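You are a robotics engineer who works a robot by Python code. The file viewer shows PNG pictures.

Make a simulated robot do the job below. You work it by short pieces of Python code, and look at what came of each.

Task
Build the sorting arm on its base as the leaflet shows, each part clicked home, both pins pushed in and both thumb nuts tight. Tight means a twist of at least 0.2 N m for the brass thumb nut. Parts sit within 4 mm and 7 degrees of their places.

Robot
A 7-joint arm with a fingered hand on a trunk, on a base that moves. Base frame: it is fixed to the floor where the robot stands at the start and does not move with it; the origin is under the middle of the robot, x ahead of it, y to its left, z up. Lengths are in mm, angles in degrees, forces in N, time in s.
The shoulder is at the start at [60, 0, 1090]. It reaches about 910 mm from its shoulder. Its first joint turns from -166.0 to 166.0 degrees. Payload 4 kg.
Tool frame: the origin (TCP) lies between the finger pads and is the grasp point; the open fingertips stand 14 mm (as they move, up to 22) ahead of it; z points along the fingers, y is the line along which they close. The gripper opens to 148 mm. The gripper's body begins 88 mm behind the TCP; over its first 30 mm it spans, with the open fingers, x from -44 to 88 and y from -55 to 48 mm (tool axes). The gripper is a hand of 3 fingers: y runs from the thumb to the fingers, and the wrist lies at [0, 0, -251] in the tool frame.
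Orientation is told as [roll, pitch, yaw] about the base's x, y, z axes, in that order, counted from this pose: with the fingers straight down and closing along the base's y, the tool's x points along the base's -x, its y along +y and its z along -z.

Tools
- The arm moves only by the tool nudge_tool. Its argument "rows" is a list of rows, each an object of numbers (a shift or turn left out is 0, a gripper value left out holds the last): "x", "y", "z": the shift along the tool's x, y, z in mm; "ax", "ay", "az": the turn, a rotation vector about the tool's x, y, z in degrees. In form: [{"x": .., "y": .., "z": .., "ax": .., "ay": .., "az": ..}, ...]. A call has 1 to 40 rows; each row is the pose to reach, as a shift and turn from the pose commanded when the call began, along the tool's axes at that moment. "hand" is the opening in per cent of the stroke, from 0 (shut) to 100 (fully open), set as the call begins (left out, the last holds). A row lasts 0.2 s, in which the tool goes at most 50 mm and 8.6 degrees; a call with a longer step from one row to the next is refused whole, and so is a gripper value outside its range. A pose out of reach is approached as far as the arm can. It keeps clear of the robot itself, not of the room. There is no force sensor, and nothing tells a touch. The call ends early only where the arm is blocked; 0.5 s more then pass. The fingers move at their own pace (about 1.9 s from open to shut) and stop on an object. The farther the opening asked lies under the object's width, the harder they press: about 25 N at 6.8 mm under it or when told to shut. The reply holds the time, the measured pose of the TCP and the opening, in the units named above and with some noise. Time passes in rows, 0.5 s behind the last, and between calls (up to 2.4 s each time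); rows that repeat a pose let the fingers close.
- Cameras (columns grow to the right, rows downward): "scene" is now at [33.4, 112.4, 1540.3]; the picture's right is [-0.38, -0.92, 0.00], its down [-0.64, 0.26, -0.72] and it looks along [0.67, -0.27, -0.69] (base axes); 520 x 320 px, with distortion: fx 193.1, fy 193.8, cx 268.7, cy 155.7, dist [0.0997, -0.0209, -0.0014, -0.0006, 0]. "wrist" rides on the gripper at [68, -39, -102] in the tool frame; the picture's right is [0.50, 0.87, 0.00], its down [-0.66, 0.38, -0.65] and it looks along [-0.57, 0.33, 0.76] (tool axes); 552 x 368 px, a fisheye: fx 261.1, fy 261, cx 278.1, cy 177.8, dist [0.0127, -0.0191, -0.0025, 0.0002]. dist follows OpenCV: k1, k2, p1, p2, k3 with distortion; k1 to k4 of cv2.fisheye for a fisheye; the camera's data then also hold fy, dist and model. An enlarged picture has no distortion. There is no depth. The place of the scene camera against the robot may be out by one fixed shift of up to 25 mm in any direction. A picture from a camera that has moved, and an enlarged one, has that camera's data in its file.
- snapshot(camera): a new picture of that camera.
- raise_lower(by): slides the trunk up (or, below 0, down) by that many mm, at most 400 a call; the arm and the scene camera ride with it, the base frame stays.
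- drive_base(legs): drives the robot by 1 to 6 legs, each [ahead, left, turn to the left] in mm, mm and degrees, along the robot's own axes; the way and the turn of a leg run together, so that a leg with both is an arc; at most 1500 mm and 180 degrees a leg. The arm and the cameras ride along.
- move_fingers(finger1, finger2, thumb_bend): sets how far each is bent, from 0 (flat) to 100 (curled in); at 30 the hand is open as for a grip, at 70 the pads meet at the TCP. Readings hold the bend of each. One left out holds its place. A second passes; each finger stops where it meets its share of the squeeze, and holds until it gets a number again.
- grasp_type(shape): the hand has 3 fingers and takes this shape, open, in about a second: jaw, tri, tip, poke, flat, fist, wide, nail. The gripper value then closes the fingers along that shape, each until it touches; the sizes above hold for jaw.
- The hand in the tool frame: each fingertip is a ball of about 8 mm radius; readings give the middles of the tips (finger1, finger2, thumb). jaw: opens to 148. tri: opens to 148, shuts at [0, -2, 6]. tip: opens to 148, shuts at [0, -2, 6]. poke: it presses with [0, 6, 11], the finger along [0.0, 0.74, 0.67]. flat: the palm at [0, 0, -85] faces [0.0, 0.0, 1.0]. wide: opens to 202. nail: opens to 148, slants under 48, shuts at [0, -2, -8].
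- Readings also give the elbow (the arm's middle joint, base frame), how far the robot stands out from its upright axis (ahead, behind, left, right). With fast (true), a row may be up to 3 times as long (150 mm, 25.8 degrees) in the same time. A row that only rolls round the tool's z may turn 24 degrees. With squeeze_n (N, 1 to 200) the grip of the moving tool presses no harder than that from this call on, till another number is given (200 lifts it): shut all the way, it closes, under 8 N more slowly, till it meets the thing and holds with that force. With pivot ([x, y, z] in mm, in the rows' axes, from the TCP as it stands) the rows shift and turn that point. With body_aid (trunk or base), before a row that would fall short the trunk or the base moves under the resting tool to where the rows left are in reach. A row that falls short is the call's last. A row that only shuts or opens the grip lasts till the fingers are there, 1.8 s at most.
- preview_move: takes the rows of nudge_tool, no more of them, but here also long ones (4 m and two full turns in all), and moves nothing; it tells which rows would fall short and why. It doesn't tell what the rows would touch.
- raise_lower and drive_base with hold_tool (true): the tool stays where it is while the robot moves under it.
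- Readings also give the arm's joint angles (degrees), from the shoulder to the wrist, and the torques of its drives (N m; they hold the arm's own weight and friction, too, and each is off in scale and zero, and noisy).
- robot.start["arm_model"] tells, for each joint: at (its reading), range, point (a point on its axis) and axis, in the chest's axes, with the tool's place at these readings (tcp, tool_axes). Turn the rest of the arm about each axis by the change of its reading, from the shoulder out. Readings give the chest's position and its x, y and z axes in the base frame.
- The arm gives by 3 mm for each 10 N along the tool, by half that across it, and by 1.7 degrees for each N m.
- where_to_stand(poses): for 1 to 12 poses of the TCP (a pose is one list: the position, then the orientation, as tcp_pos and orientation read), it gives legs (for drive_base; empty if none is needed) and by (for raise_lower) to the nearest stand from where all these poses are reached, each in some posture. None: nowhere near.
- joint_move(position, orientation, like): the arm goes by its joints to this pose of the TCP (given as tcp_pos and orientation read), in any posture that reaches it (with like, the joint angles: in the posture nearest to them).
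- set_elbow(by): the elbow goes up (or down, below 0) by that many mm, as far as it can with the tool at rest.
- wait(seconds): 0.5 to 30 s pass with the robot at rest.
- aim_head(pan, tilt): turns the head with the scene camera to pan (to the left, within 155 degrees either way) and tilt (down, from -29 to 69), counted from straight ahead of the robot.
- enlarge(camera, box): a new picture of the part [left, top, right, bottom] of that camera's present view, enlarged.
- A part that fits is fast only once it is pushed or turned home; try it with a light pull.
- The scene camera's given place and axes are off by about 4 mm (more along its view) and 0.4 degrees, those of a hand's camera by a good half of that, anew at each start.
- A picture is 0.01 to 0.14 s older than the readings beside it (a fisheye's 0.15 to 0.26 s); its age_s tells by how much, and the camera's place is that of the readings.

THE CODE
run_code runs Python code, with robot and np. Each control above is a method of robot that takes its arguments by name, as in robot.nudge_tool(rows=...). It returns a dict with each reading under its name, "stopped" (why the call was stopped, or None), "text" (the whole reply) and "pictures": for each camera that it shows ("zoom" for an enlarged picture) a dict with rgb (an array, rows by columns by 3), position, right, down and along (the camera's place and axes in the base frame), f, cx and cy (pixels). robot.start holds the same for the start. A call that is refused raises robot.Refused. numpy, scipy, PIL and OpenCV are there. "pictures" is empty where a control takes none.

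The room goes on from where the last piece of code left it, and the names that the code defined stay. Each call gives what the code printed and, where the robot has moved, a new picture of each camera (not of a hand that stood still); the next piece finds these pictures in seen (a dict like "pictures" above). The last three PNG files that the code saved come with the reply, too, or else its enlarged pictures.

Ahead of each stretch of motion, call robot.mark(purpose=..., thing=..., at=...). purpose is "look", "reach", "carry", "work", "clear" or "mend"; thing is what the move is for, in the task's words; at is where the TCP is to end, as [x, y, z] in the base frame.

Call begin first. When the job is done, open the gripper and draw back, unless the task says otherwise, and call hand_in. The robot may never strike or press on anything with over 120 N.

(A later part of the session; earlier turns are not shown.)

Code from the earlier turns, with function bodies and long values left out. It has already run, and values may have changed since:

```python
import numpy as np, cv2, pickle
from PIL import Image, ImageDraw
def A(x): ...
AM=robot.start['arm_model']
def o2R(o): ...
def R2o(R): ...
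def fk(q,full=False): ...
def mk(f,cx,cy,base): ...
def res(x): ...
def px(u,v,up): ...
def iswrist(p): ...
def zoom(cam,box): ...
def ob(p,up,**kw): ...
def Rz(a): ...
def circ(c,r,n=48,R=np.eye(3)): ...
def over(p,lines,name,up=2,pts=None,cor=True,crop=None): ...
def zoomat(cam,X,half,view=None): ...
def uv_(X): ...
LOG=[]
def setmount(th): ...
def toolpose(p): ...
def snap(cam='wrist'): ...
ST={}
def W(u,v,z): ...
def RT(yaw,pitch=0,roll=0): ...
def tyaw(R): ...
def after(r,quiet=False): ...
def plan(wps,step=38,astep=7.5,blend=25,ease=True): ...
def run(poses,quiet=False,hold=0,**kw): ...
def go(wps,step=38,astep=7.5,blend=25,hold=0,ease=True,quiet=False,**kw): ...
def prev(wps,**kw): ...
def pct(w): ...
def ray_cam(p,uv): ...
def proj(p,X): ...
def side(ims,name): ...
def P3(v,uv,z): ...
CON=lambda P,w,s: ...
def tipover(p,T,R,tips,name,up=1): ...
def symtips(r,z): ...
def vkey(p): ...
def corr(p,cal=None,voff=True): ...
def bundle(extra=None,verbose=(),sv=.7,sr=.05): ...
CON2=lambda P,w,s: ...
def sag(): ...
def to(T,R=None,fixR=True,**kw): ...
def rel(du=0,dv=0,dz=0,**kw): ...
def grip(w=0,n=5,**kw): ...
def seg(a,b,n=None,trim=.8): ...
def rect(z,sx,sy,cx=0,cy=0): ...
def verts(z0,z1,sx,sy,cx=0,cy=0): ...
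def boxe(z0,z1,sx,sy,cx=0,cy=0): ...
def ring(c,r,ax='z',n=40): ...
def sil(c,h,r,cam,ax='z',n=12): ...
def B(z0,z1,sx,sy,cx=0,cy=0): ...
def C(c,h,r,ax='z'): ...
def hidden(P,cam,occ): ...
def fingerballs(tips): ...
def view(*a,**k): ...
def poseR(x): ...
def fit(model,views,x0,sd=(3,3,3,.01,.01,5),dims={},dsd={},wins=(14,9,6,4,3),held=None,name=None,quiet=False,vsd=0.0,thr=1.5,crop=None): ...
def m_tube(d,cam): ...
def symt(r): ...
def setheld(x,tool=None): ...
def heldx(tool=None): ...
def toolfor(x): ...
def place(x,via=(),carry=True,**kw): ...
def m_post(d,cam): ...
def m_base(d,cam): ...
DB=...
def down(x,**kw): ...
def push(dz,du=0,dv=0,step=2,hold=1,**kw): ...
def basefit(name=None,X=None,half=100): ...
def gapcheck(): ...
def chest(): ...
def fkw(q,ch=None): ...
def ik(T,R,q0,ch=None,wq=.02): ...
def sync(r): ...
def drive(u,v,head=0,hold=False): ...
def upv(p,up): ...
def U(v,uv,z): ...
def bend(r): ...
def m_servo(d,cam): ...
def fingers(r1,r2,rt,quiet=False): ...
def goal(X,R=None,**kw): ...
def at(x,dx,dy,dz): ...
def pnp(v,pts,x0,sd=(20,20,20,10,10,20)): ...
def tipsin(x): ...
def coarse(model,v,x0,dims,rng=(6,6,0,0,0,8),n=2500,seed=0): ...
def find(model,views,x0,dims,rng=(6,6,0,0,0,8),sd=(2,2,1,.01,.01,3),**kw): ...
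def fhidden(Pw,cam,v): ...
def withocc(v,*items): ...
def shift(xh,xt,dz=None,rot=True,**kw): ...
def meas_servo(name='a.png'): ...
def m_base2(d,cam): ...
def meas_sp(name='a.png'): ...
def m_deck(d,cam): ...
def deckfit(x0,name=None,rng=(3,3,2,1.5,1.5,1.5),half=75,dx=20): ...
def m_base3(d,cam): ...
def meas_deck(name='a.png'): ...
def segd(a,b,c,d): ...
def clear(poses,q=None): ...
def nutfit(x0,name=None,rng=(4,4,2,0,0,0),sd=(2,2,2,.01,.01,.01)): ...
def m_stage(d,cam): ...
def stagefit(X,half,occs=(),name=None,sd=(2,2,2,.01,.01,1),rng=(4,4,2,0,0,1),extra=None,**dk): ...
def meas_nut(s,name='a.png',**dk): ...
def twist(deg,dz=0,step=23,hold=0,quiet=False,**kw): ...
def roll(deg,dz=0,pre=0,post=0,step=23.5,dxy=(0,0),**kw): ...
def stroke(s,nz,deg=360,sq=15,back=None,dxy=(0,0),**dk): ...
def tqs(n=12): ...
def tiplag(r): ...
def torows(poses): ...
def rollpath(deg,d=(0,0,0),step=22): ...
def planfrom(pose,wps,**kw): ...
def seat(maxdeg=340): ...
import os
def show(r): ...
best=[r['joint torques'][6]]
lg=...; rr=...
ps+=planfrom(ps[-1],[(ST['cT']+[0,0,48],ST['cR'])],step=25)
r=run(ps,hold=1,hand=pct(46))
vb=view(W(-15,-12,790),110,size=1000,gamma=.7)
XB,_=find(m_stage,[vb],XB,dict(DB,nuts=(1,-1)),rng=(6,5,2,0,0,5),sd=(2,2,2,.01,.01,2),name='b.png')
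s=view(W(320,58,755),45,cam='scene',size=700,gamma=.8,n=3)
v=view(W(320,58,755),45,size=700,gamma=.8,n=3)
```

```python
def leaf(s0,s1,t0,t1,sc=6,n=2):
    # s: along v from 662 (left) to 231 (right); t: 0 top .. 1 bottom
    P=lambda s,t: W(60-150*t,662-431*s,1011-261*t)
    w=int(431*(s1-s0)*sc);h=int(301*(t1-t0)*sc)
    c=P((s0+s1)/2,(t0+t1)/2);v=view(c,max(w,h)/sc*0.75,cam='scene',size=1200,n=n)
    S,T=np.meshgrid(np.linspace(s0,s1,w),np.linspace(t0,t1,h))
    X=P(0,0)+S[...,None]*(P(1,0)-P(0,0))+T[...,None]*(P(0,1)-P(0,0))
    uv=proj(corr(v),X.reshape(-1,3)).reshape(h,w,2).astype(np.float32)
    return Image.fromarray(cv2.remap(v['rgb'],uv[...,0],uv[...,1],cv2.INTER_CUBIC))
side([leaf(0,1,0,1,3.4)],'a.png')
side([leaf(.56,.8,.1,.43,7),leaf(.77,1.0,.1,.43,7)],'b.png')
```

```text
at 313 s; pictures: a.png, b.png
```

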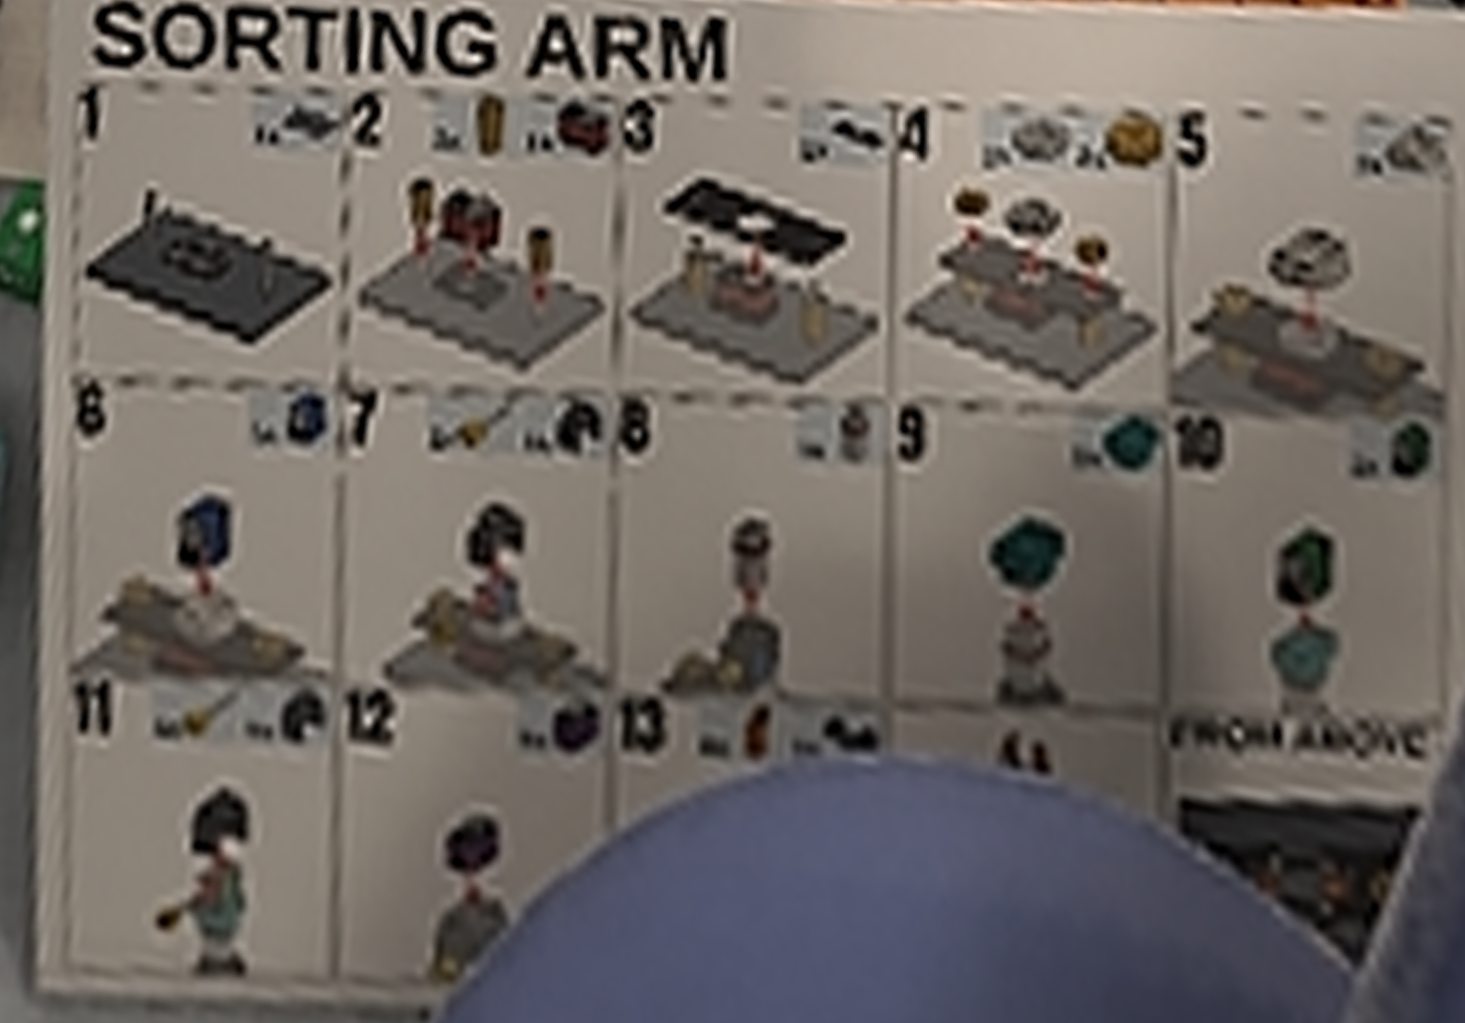

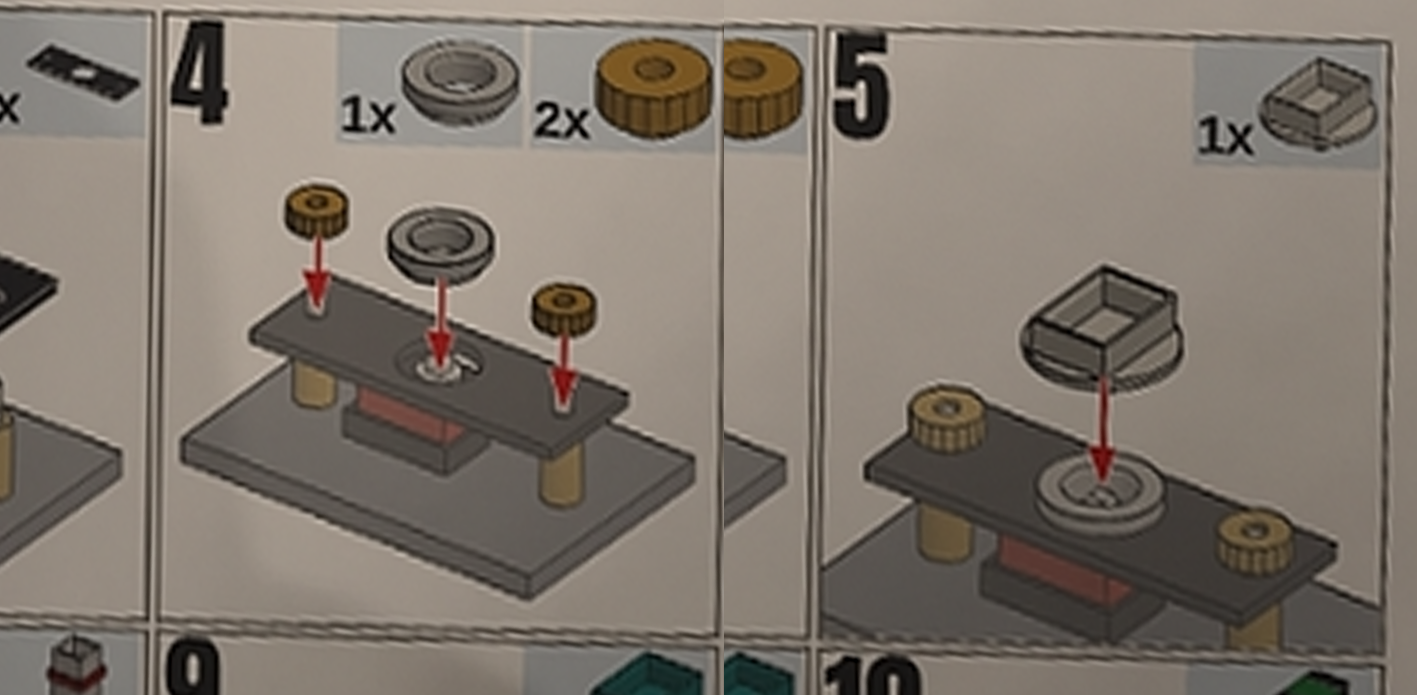

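```python
c,Rc=chest();print(uv_(c))
q0=A(ST['r']['joint angles'])
T_={'bearing':(320,58,768,-90),'turn':(227,525,775,-60),'blue':(18,135,790,-90),'blackbr':(137,48,800,-90),'green':(244,82,790,-90),'dark':(209,436,800,-30),'purple':(328,222,785,-90),'palm':(135,-80,770,-90),'pin1':(180,615,780,-90),'pin2':(180,723,780,-90),'of1':(230,673,800,-90),'of2':(188,675,800,-90),'tube':(-100,705,810,-90),'teal':(35,700,780,-90),'base':(-15,-13,830,-90),'top':(-15,-13,1150,-90)}
for vv in (385,320,290,260):
    ch=(W(-328,vv,c[2]),Rc);out=[]
    for k,(u,v,z,yw) in T_.items():
        q=q0.copy();q[0]=-np.degrees(np.arctan2(v-vv,u+268))*0.8;q[2]=0;q[4]=0;q[6]=0
        q,e=ik(W(u,v,z),RT(yw),q,ch,wq=.01)
        out.append('%s %.0f/%.0f'%(k,q[3],e))
    print(vv,out)
print(AM['range'])
b=view(W(320,58,755),30,cam='scene',size=700,gamma=.8,n=3,name='a.png')
```

```text
[-327.36  383.64 1151.3 ]
385 ['bearing 13/17', 'turn 87/0', 'blue 119/0', 'blackbr 85/0', 'green 61/0', 'dark 98/0', 'purple 50/0', 'palm 50/0', 'pin1 90/0', 'pin2 73/0', 'of1 70/0', 'of2 81/0', 'tube 124/0', 'teal 107/0', 'base 101/0', 'top 86/0']
320 ['bearing 29/0', 'turn 81/0', 'blue 127/0', 'blackbr 95/0', 'green 73/0', 'dark 95/0', 'purple 57/0', 'palm 70/0', 'pin1 81/0', 'pin2 57/0', 'of1 55/0', 'of2 69/0', 'tube 112/0', 'teal 95/0', 'base 113/0', 'top 98/0']
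290 ['bearing 39/0', 'turn 77/0', 'blue 130/0', 'blackbr 99/0', 'green 76/0', 'dark 93/0', 'purple 59/0', 'palm 77/0', 'pin1 76/0', 'pin2 47/0', 'of1 46/0', 'of2 61/0', 'tube 106/0', 'teal 89/0', 'base 118/0', 'top 103/0']
260 ['bearing 46/0', 'turn 73/0', 'blue 133/0', 'blackbr 103/0', 'green 80/0', 'dark 90/0', 'purple 60/0', 'palm 83/0', 'pin1 70/0', 'pin2 31/0', 'of1 32/0', 'of2 52/0', 'tube 99/0', 'teal 82/0', 'base 123/0', 'top 108/0']
[[-164.0, 164.0], [-84.0, 118.0], [-147.0, 147.0], [2.0, 147.0], [-164.0, 164.0], [-115.0, 115.0], [-172.0, 172.0]]
at 313 s; pictures: a.png
```

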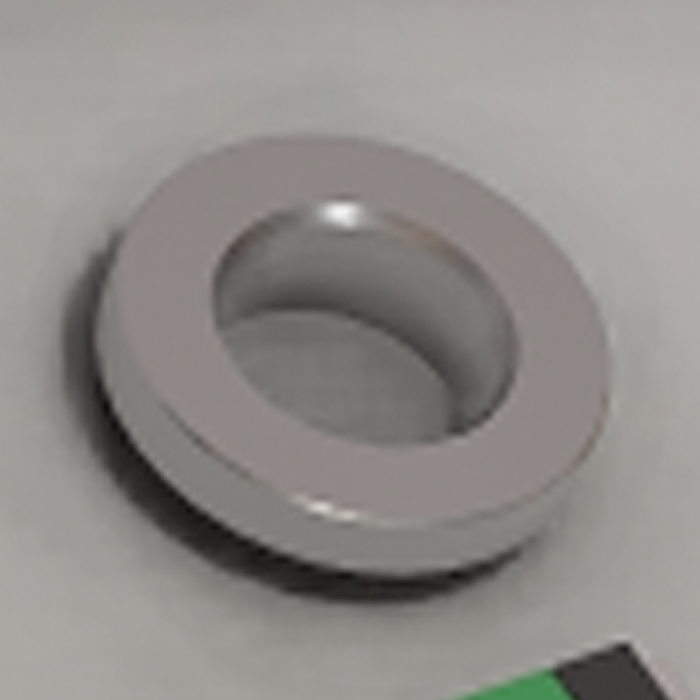

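```python
wps=[(W(60,-40,880),RT(155)),(W(200,60,872),RT(225)),(W(318,152,845),RT(290))]
ps=plan(wps,step=42,astep=8.3);clear(ps);print(len(ps))
robot.mark(purpose='reach',thing='bearing',at=[float(x) for x in W(320,58,770)])
r=run(ps,hand=pct(58))
r=drive(-328,290)
b=view(W(320,58,757),45,size=900,gamma=.8,name='a.png')
```

```text
gaps {'fore': 135, 'upper': 152, 'hand': 171, 'fing': 161, 'cam': 148} q end [ 23.  71.   2.  48.  -3.  60. -41.]
24
t318 uvz [317.22 152.81 846.96] rpy [  0.04  -0.11 -69.86] err [-0.78  0.81  1.96] [-0.08 -0.08  0.14] w 58.3 q [ 23  72   2  47  -2  61 -41] elb [  41  259 1219] chest z 1151.0
t319 uvz [317.58  53.9  845.77] rpy [  0.12   0.01 -70.31] err [2.11 1.73 0.77] [ 0.05 -0.11  0.06] w 58.3 q [ 23  72   2  48  -2  61 -41] elb [  36  162 1223] chest z 1150.7
   robot [-328.38  289.41 1150.7 ] -0.13112832017481502
at 319 s; pictures: scene, wrist, a.png
```

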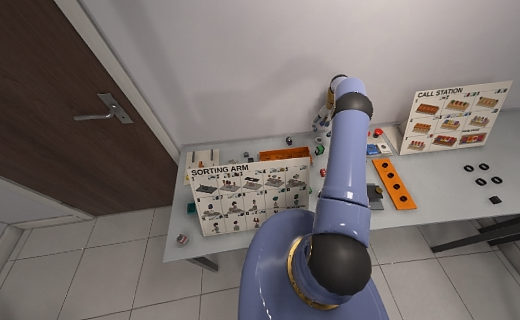

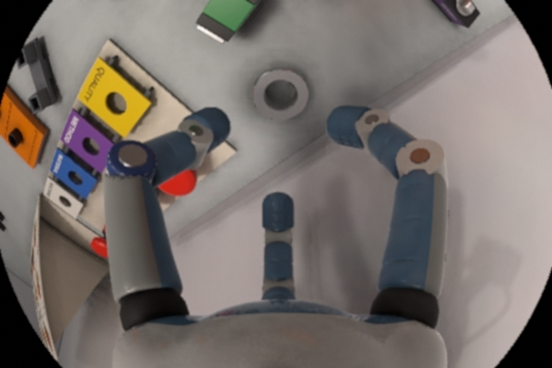

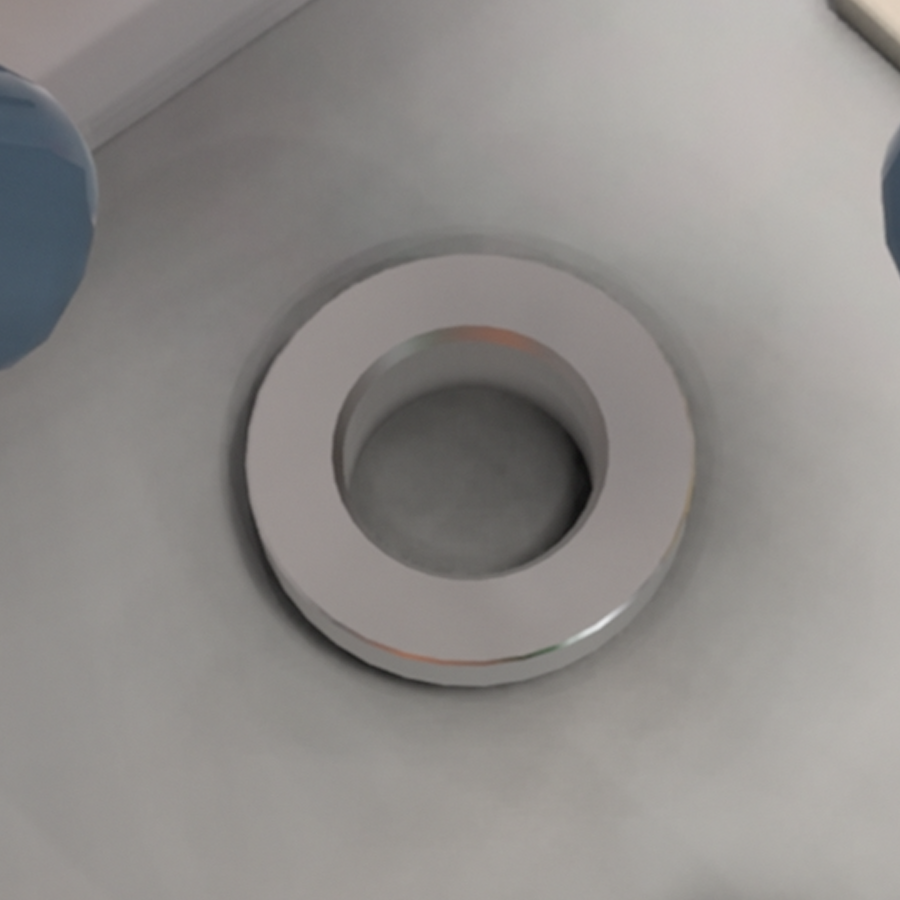

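```python
ZT=749.3
def m_bear(d,cam):
    r,H,tf,ri=d['r'],d['H'],d['tf'],d['ri']
    E=ring((0,0,H-.3),r-.15,n=60)+ring((0,0,H),ri+.7,n=40)+ring((0,0,H-tf),r,n=60)
    occ=[C((0,0,H-tf),tf-.5,r-.1)]
    return E,occ
DBE=dict(r=22.,H=13.,tf=7.,ri=12.5)
vbe1=b
xbe,DBE2=find(m_bear,[b,s],[320,58,ZT,0,0,0],DBE,rng=(6,6,0,0,0,0),sd=(3,3,.01,.01,.01,.01),dsd=dict(r=1,H=2,tf=2,ri=1),name='a.png')
# bottom of the hole
for px in [(465,385),(400,402),(550,420)]: print(U(b,px,ZT)-xbe[:3],np.hypot(*(U(b,px,ZT)-xbe[:3])[:2]))
for px in [(470,337),(342,460),(600,450)]: print(np.hypot(*(U(b,px,ZT+DBE2['H']-1)-xbe[:3])[:2]))
```

```text
fit [317.58  57.36 749.3   -0.    -0.     0.  ] +- [0.23 0.18 0.01 0.01 0.01 0.01] {'r': 22.14, 'H': 11.05, 'tf': 6.48, 'ri': 12.89} n [124, 125] rms 0.57 voff [-0.   -0.   -0.    0.79  1.3   0.08]
[ 9.64 -7.27  0.  ] 12.072309367201703
[12.56 -0.81  0.  ] 12.583749725696912
[  0.8  -11.45   0.  ] 11.475296812246745
12.769882877798532
12.613914039482962
12.861902773025433
at 319 s; pictures: a.png
```

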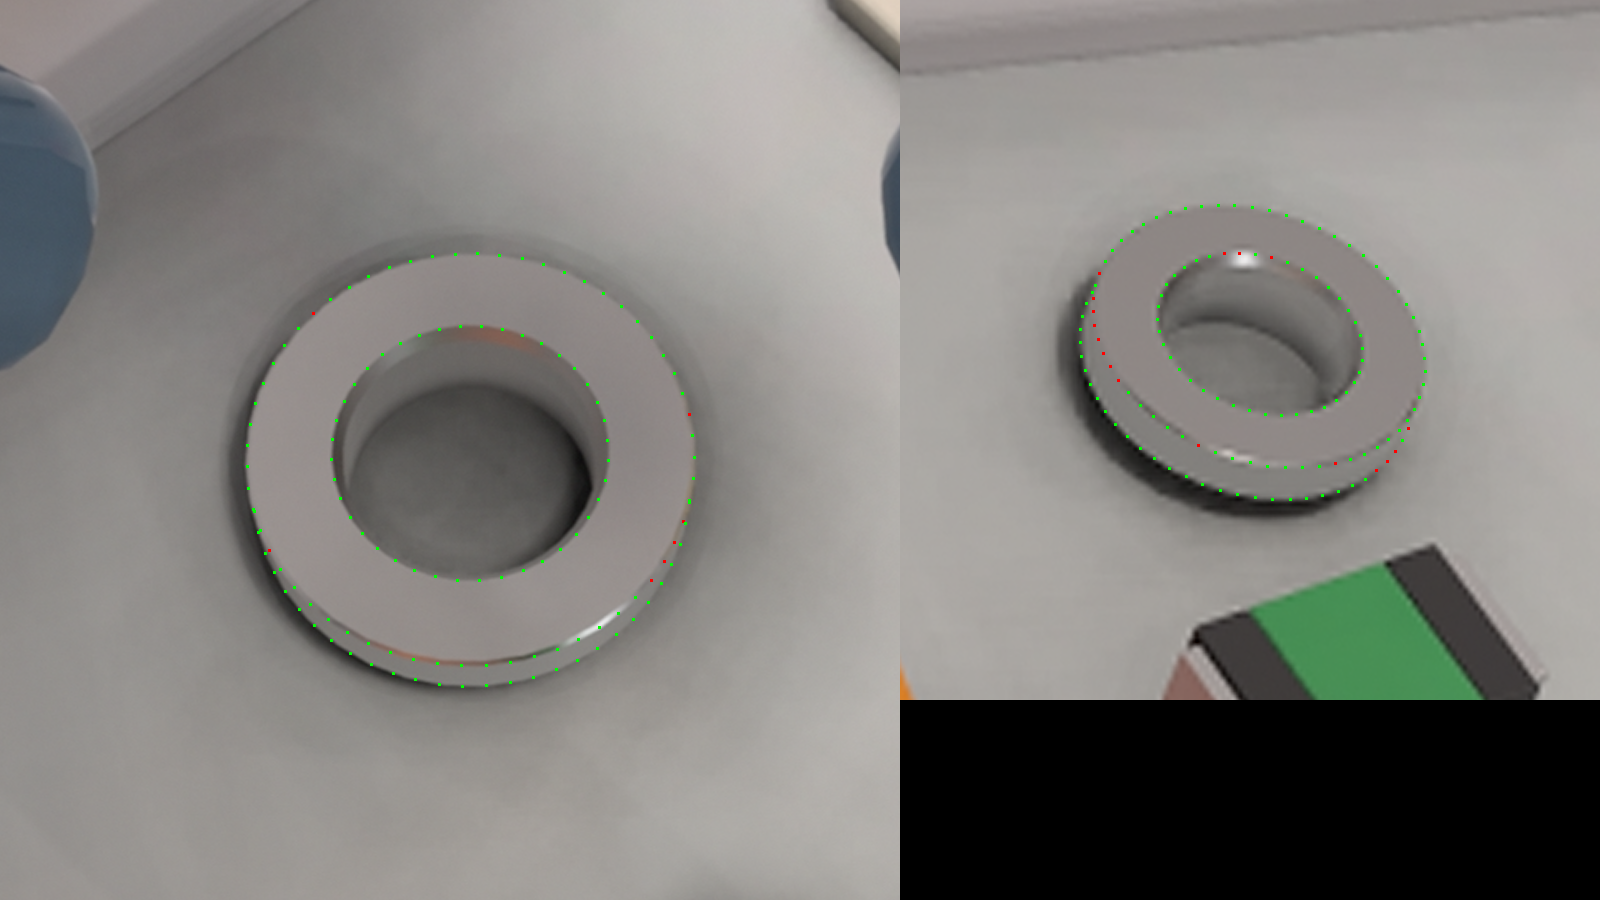

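```python
DBE=DBE2
r=goal([317.6,57.4,769.5],step=30,hold=1)
b=view(W(317.6,57.4,757),40,size=900,gamma=.8)
xbe,DBE2=find(m_bear,[b,vbe1],xbe,DBE,rng=(3,3,0,0,0,0),sd=(3,3,2,.01,.01,.01),dsd=dict(r=.5,tf=1,ri=.5),name='a.png',vsd=0.5)
xbe,_=fit(m_bear,[b],xbe,dims=DBE2,sd=(3,3,2,.01,.01,.01))
print(xbe[:3]-uv_(ST['T']),tipsin(xbe))
```

```text
t321 uvz [315.86  56.31 768.9 ] rpy [  0.12  -0.01 -70.41] err [0.37 0.65 0.16] [ 0.03 -0.12 -0.04] w 58.3 q [ 22  82   2  41  -2  57 -41] elb [  43  162 1164] chest z 1151.2
fit [316.4   57.58 750.42   0.     0.     0.  ] +- [0.58 0.51 1.13 0.01 0.01 0.01] {'r': 22.04, 'tf': 6.43, 'ri': 12.82} n [125, 124] rms 0.59 voff [-0.85  0.08  0.22  0.85 -0.06 -0.15]
fit [315.49  57.63 750.76   0.     0.     0.  ] +- [0.09 0.07 0.17 0.01 0.01 0.01] {} n [124] rms 0.58
[ -0.37   1.32 -18.13] [[  6.9   34.97  12.57]
 [ 27.79 -25.53  12.28]
 [-33.78 -13.58  12.16]]
at 321 s; pictures: scene, wrist, a.png
```

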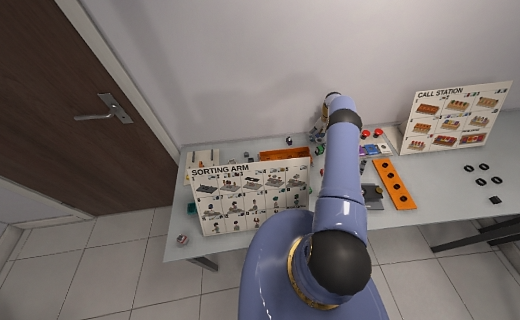

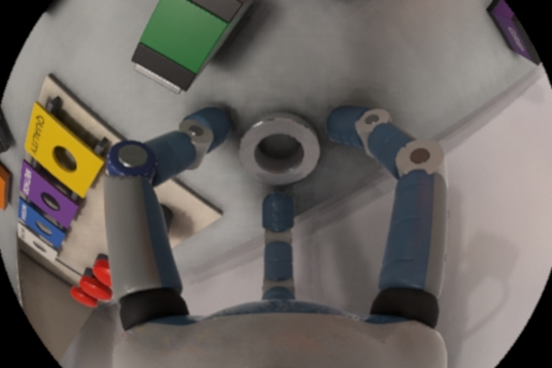

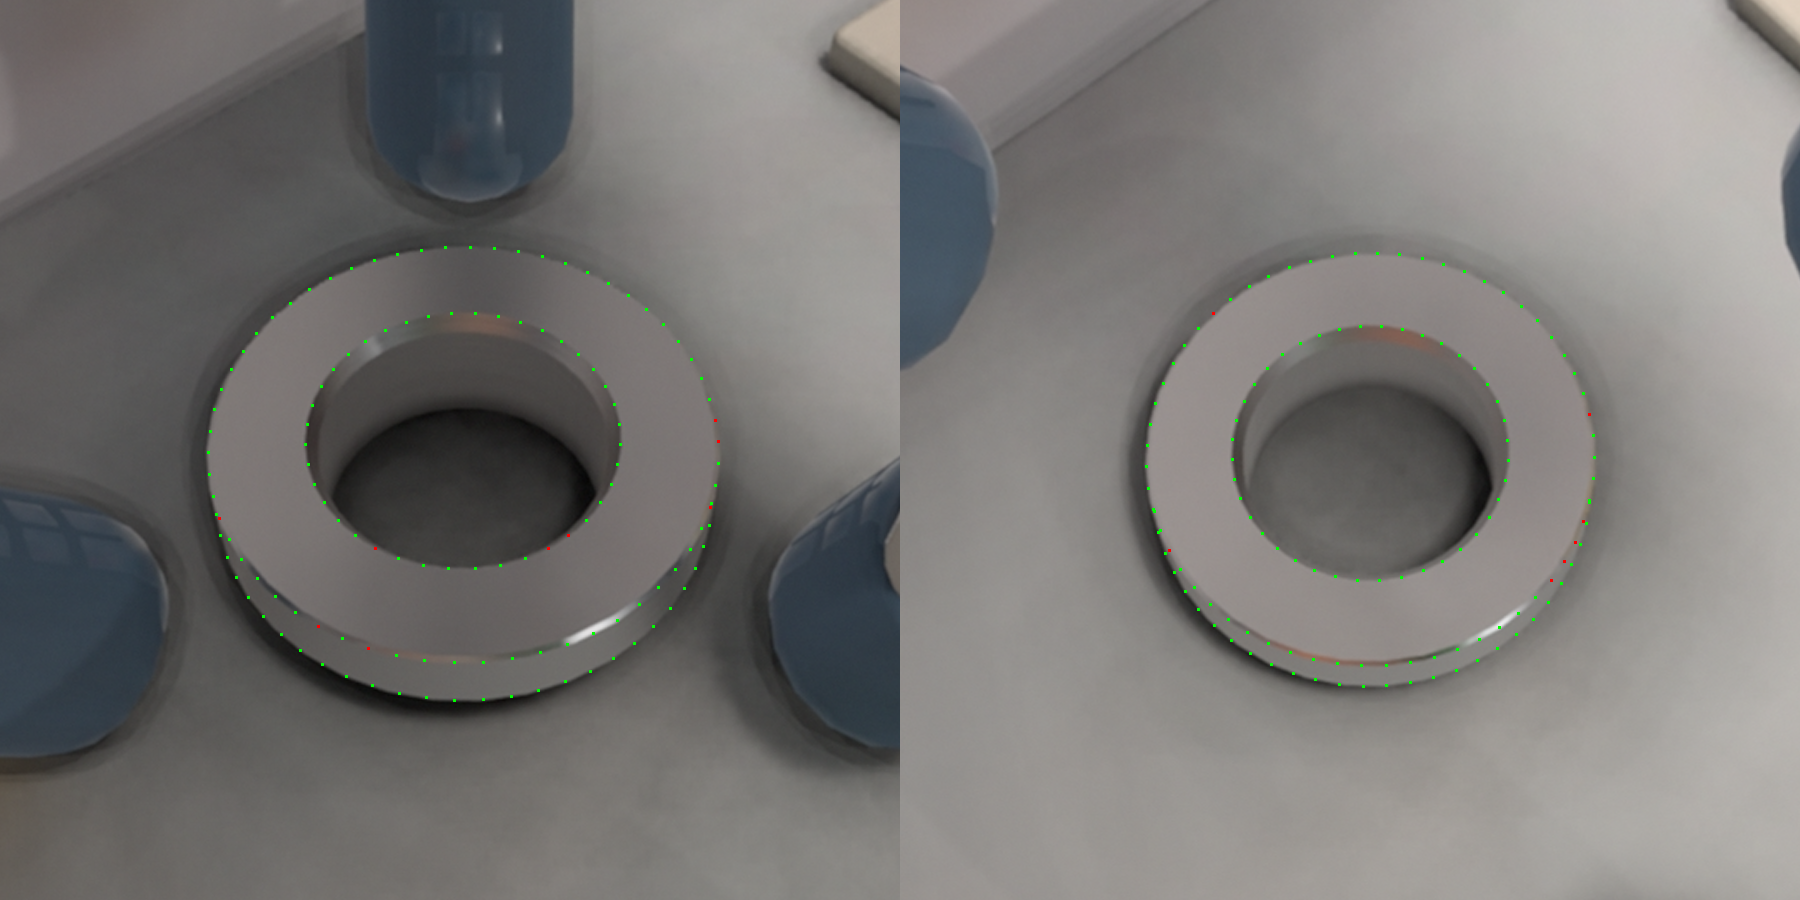

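```python
r=rel(-0.3,1.0,0,hold=4,hand=pct(38),squeeze_n=11);print(tiplag(r),r['fingertips'])
b=view(ST['T']+ST['R']@A([0,0,10]),40,size=900,gamma=.8)
xh,_=find(m_bear,[b],xbe,DBE2,rng=(2,2,2,0,0,0),sd=(3,3,3,4,4,.01),name='a.png')
print(xh[:3]-uv_(ST['T']),tipsin(xh))
```

```text
t322 uvz [317.22  57.27 768.96] rpy [  0.15  -0.05 -70.43] err [2.03 0.6  0.23] [ 0.   -0.16 -0.06] w 41.9 q [ 22  82   2  41  -2  57 -41] elb [  44  164 1164] chest z 1151.2
(array([ 0.,  0., -0.]), array([26.6, 27. , 27.3])) [[23.0, 13.3, 4.2], [-23.4, 13.5, 4.9], [-0.1, -27.3, 5.2]]
fit [316.85  57.47 750.72   0.09   0.06   0.  ] +- [0.24 0.19 0.34 0.46 0.43 0.01] {} n [90] rms 0.6
[ -0.38   0.21 -18.24] [[  5.2   25.94  14.02]
 [ 20.93 -17.71  13.45]
 [-25.31  -9.42  12.96]]
at 323 s; pictures: scene, wrist, a.png
```

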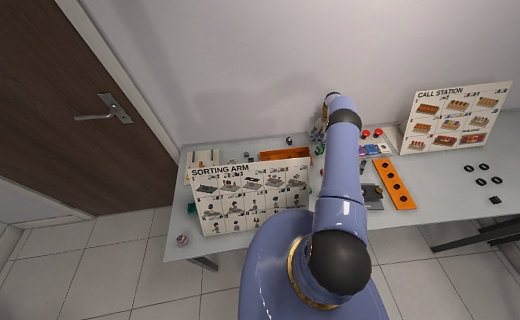

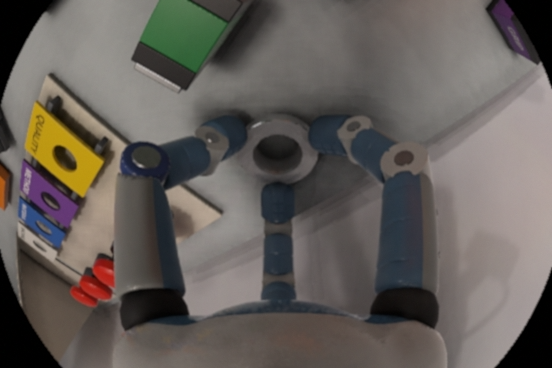

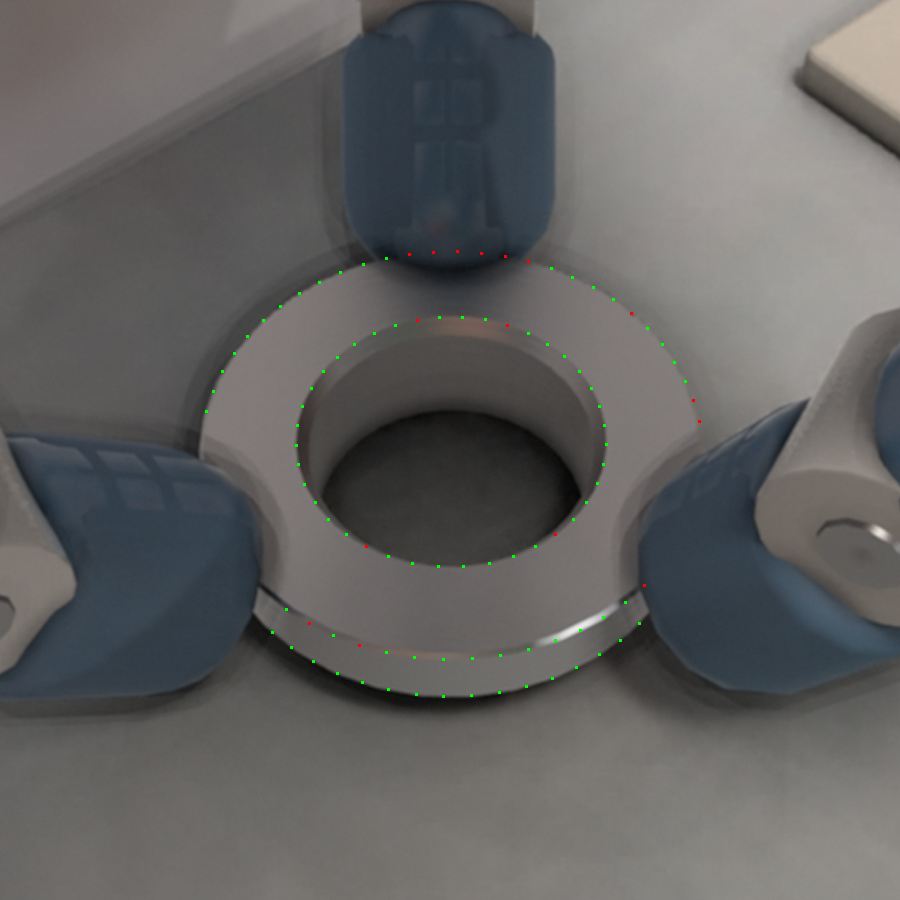

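```python
DBE=DBE2;setheld(xh)
robot.mark(purpose='carry',thing='bearing',at=[float(x) for x in W(XB[0],XB[1],819.5)])
wps=[(W(315,57,835),RT(-70)),(W(270,45,862),RT(-74)),(W(10,-8,862),RT(-96)),(W(XB[0],XB[1],850),RT(-98)),(W(XB[0],XB[1],833),RT(-98))]
r=go(wps,step=38,hold=2)
def both(mh,dh,xh0,name='a.png',half=100,sdh=(1.5,1.5,1.5,2,2,.01),**dk):
    global XB
    b=view(ST['T']+ST['R']@A([0,0,12]),42,size=900,gamma=.75)
    xh,_=find(mh,[b],xh0,dh,rng=(2,2,2,0,0,0 if sdh[5]<.1 else 3),sd=sdh,name='b.png')
    vb=view(W(*at(XB,0,0,30)),half,size=1000,gamma=.7)
    XB,_=find(m_stage,[withocc(vb,(xh,mh,dh)),withocc(b,(xh,mh,dh))],XB,dict(DB,nuts=(1,-1),**dk),rng=(3,3,2,0,0,1),sd=(2,2,2,.01,.01,1),name='c.png')
    i1=Image.open('b.png');i2=Image.open('c.png').crop((0,0,1000,1000)).resize((900,900));side([i1,i2],name);os.remove('b.png');os.remove('c.png')
    print('held-base',Rz(-XB[5])@(xh[:3]-XB[:3]),'rot',xh[3:]-XB[3:]);return xh
xh=both(m_bear,DBE,heldx()*[1,1,1,1,1,0]);print(xh[:3]-uv_(ST['T']))
```

```text
held [ 0.34 -0.33 18.24]
t326 uvz [-12.23 -12.21 832.39] rpy [  0.3    0.01 -98.05] err [ 2.45  0.99 -0.61] [-0.03 -0.3  -0.05] w 39.1 q [ 48  42  -2 118   4  20 -45] elb [-101   99 1373] chest z 1151.2
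fit [-10.27  -9.34 816.32   0.07  -0.32   0.  ] +- [0.44 0.56 0.83 1.23 1.21 0.01] {} n [23] rms 0.71
fit [-14.4  -12.88 762.57  -0.    -0.    -8.24] +- [0.06 0.06 0.13 0.01 0.01 0.08] {} n [127, 30] rms 0.71
held-base [ 3.57  4.09 53.75] rot [ 0.07 -0.32  8.24]
[  1.96   2.87 -16.07]
at 326 s; pictures: scene, wrist, a.png
```

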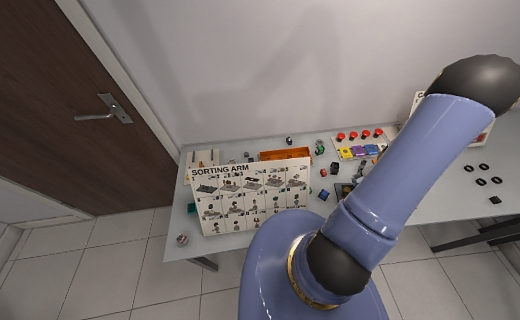

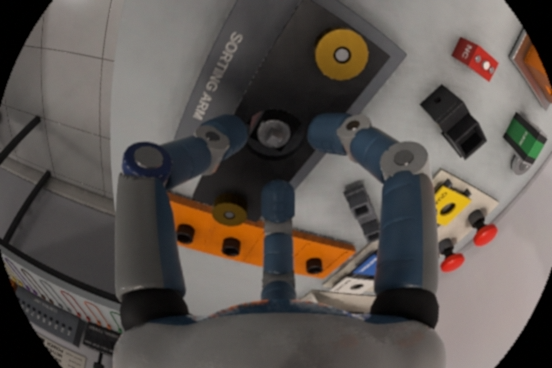

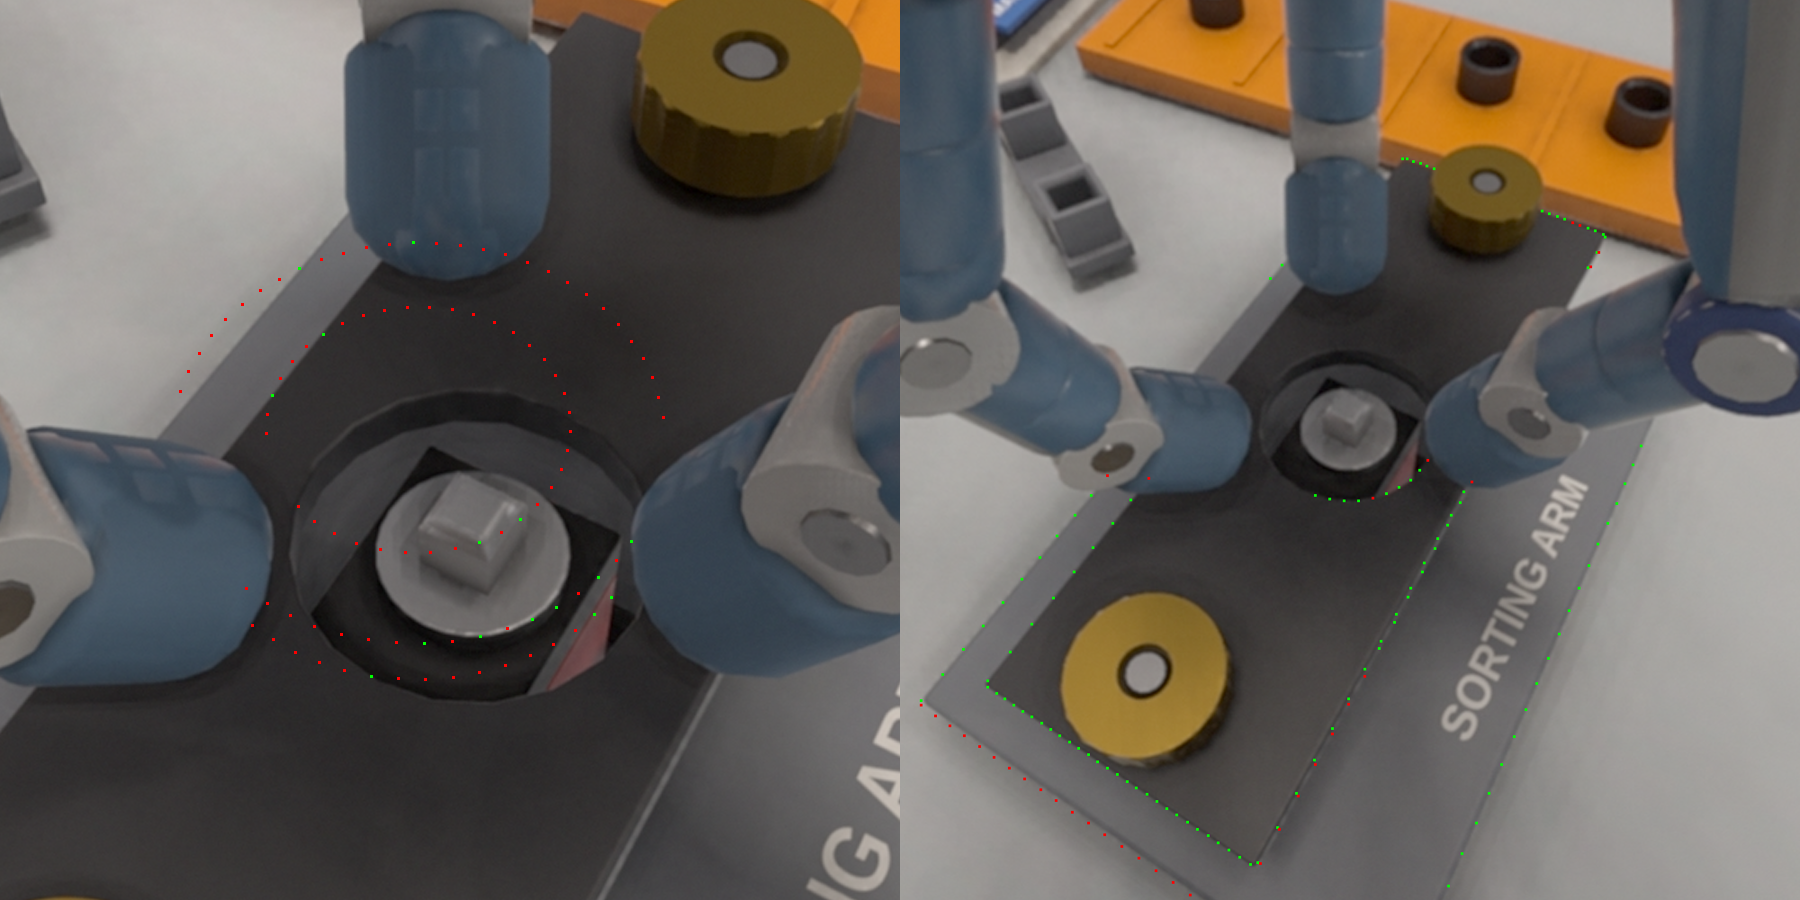

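```python
s2=view(W(317,57,755),50,cam='scene',size=700,gamma=.8,n=3)
x2,_=find(m_bear,[s2],xbe,DBE,rng=(8,8,0,0,0,0),sd=(3,3,.01,.01,.01,.01),name='a.png')
print(ST['r']['fingertips'],ST['r']['grip_width'])
for L in LOG:
    t=L['tips']
    if 45<L['clock']<150: print('%.0f'%L['clock'],uv_(L['T']).round(1),'w',L['w'],'r',np.hypot(t[:,0],t[:,1]).round(1),'z',t[:,2],L['bend'])
```

```text
fit [305.47  58.76 750.76   0.     0.     0.  ] +- [1.57 1.44 0.01 0.01 0.01 0.01] {} n [44] rms 0.74 voff [0.05 0.03 0.14]
[[23.0, 13.3, 4.2], [-23.4, 13.5, 4.9], [-0.2, -26.9, 6.2]] 39.1
45 [327.5 339.5 813.5] w 52.7 r [34.6 33.4 35. ] z [5.4 6.  5.7] [56. 56. 55.]
47 [328.2 336.8 781.7] w 53.4 r [34.6 31.9 35. ] z [5.4 5.4 5.7] [56. 57. 55.]
48 [333.  336.1 782.8] w 20.4 r [27.  25.4 11.2] z [12.1 11.5  8.1] [58. 59. 70.]
48 [333.5 337.4 781.8] w 21.4 r [26.5 23.8 11.8] z [13.1 11.7  7.2] [58. 60. 69.]
50 [321.7 338.1 781.4] w 20.5 r [29.7 24.7  5.7] z [13.  13.2  4.1] [56. 59. 69.]
52 [321.3 336.3 781. ] w 46.7 r [31.1 30.9 30.9] z [5.9 6.1 6.2] [57. 57. 57.]
53 [323.8 346.7 780.4] w 46.7 r [31.1 30.9 30.9] z [5.9 6.1 6.2] [57. 57. 57.]
56 [323.7 346.3 780.2] w 24.4 r [21.2 18.8 19. ] z [5.4 5.  5.3] [63. 65. 63.]
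57 [313.7 344.3 858.5] w 24.4 r [20.4 17.9 19. ] z [5.2 5.2 5.3] [63. 65. 63.]
62 [ -4.   -0.8 820.3] w 24.1 r [20.4 17.9 18.9] z [5.2 5.2 6.4] [64. 65. 63.]
63 [ -2.6  -5.  809.2] w 24.7 r [20.4 17.9 18.5] z [5.2 5.2 5.2] [64. 65. 63.]
64 [ -3.5  -3.8 806.1] w 25.0 r [20.4 17.5 18.5] z [5.2 5.3 5.2] [64. 65. 63.]
66 [ -4.9  -2.4 798. ] w 25.4 r [20.4 17.3 18.5] z [5.2 4.6 5.2] [64. 65. 63.]
68 [ -4.6  -4.5 791. ] w 25.8 r [19.1 15.8 18.5] z [5.8 3.8 5.2] [64. 67. 63.]
69 [ -3.8  -5.3 792.1] w 26.3 r [19.8 15.4 18.5] z [4.1 3.8 5.2] [64. 67. 63.]
70 [ -6.8  -5.  791.6] w 25.9 r [20.2 15.4 18.7] z [5.4 3.8 5.1] [64. 67. 63.]
71 [ -6.8  -5.1 791.6] w 42.3 r [28.  25.1 28.3] z [4.6 4.7 5.9] [59. 61. 58.]
76 [199.2 490.4 881.1] w 42.5 r [28.3 29.5 29. ] z [5.5 5.5 5.8] [59. 59. 58.]
78 [147.7 519.6 804.8] w 30.6 r [25.  23.8 24.4] z [6.5 6.3 6.2] [62. 62. 62.]
79 [147.4 517.3 778.7] w 30.6 r [25.  23.8 24.4] z [6.5 6.3 6.2] [62. 62. 62.]
81 [147.6 517.4 778.9] w 12.2 r [14.6 13.3 14.6] z [6.  5.5 6.1] [66. 68. 67.]
86 [ -2.1 -69.3 873.9] w 12.6 r [13.8 11.7 14.6] z [6.2 5.1 6.1] [66. 68. 66.]
88 [ -6.1 -69.5 852.5] w 12.1 r [13.8 11.7 14.6] z [6.2 5.1 6.1] [66. 68. 67.]
89 [ -7.8 -69.4 840.9] w 12.5 r [13.8 11.7 12.7] z [6.2 5.1 6.3] [66. 68. 67.]
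91 [ -6.9 -67.3 793.6] w 13.5 r [13.8 11.7 13.3] z [6.2 5.1 4.8] [67. 68. 66.]
93 [ -7.  -69.1 789.9] w 39.6 r [27.8 27.8 27.8] z [6.3 6.4 5.2] [59. 59. 59.]
95 [ 72.1  -0.4 888.7] w 39.6 r [27.8 27.8 27.8] z [6.3 6.4 5.2] [59. 59. 59.]
99 [302.6 629.7 829.7] w 77.2 r [45.6 46.  47. ] z [5.9 6.7 6.1] [49. 49. 49.]
101 [302.7 627.9 769.6] w 77.2 r [45.6 46.  47. ] z [5.9 6.7 6.1] [49. 49. 49.]
103 [302.4 628.5 770.3] w 37.4 r [26.   7.6 19.9] z [ 2.4 -2.4  2. ] [61. 72. 61.]
104 [302.2 627.7 793.2] w 27.8 r [13.7  4.  12.5] z [ 0.3 -2.1  1.1] [70. 74. 64.]
107 [301.2 628.3 776.5] w 40.4 r [29.1 18.7 25.9] z [5.5 3.9 4.7] [59. 65. 59.]
107 [301.2 628.4 776.4] w 38.5 r [32.2 22.6 27.1] z [5.8 5.7 6.7] [58. 62. 59.]
110 [301.  593.7 782.1] w 46.0 r [32.2 31.4 31.6] z [5.8 5.5 6.1] [58. 58. 57.]
112 [295.8 654.9 786.2] w 75.8 r [46.2 45.6 46. ] z [6.1 6.4 6.2] [50. 50. 49.]
113 [297.4 654.1 775.3] w 75.8 r [46.2 45.6 46. ] z [6.1 6.4 6.2] [50. 50. 49.]
113 [295.7 655.6 775.1] w 75.8 r [46.2 45.6 46. ] z [6.1 6.4 6.2] [50. 50. 49.]
115 [296.  655.3 774.6] w 61.9 r [36.8 36.1 38.7] z [5.2 4.8 5.5] [54. 55. 53.]
117 [296.6 655.  781.6] w 61.9 r [37.8 35.5 40.1] z [5.6 5.1 6. ] [54. 55. 53.]
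119 [296.6 654.3 791.7] w 60.8 r [37.  35.7 38.8] z [5.2 6.3 6.1] [54. 55. 53.]
126 [ -4.  -52.2 839.9] w 61.4 r [37.  35.7 39.7] z [5.2 4.4 5.3] [54. 55. 52.]
128 [ -4.3 -54.  828.6] w 61.4 r [37.  35.7 39.7] z [5.2 4.4 5.3] [54. 55. 52.]
129 [ -4.5 -52.1 825. ] w 61.4 r [37.  36.2 39.7] z [5.2 5.6 5.3] [54. 55. 52.]
132 [ -4.  -53.  808.9] w 61.4 r [37.  35.2 40.3] z [5.2 4.9 5.3] [54. 55. 52.]
133 [ -4.3 -53.  807.3] w 78.3 r [47.5 46.7 47.2] z [5.5 6.  5.5] [49. 49. 48.]
138 [109.6 166.5 814.7] w 78.3 r [47.8 46.7 47.2] z [6.2 6.  5.5] [49. 49. 48.]
140 [107.9 164.7 779.9] w 39.6 r [26.9 28.8 28.2] z [5.6 5.9 5.8] [59. 60. 60.]
141 [108.  165.9 764.4] w 39.7 r [26.9 28.8 26.9] z [5.6 5.9 6.4] [59. 60. 60.]
142 [108.3 166.1 762.2] w 23.0 r [17.9 18.5 16.9] z [4.7 4.7 4.9] [65. 65. 64.]
145 [ -5.1  57.5 854.8] w 23.2 r [17.9 18.5 16.9] z [4.7 4.7 4.9] [65. 65. 64.]
146 [ -2.2  57.6 835.8] w 23.3 r [17.9 18.5 16.9] z [4.7 4.7 4.9] [65. 65. 64.]
147 [ -4.4  59.  835.3] w 22.7 r [16.9 17.5 16.9] z [5.3 5.1 4.9] [65. 65. 64.]
148 [ -3.4  59.7 831.2] w 22.7 r [18.6 18.1 16.9] z [5.3 5.3 4.9] [65. 65. 64.]
at 326 s; pictures: a.png
```

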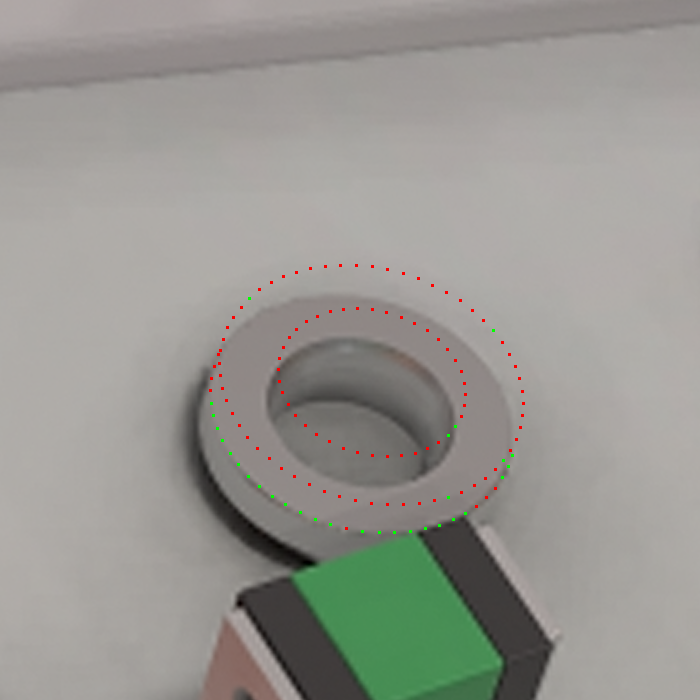

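```python
x2,_=find(m_bear,[s2],[299,59,ZT+1,0,0,0],DBE,rng=(5,5,0,0,0,0),sd=(3,3,.01,.01,.01,.01),name='b.png')
robot.mark(purpose='mend',thing='bearing',at=[float(x) for x in W(x2[0],x2[1],766)])
wps=[(W(XB[0]+5,XB[1],858),RT(-97)),(W(250,48,858),RT(-66)),(W(x2[0],x2[1],835),RT(-62)),(W(x2[0],x2[1],800),RT(-62))]
r=go(wps,step=42,hold=1,hand=pct(58))
b=view(W(x2[0],x2[1],757),42,size=900,gamma=.8)
xbe,_=find(m_bear,[b],x2,DBE,rng=(5,5,0,0,0,0),sd=(3,3,2,.01,.01,.01),name='a.png')
print(xbe[:3]-uv_(ST['T']))
```

```text
fit [300.7   61.94 750.3   -0.    -0.     0.  ] +- [1.53 1.41 0.01 0.01 0.01 0.01] {} n [116] rms 0.75 voff [-0.07  0.1   0.37]
t328 uvz [302.66  62.88 800.76] rpy [  0.27  -0.15 -62.  ] err [1.96 0.94 0.76] [-0.01 -0.31  0.  ] w 58.5 q [ 24  73   5  54  -6  53 -47] elb [  38  159 1215] chest z 1151.2
fit [300.24  61.28 748.95  -0.    -0.     0.  ] +- [0.1  0.07 0.23 0.01 0.01 0.01] {} n [126] rms 0.58
[ -2.42  -1.6  -51.82]
at 328 s; pictures: scene, wrist, b.png, a.png
```

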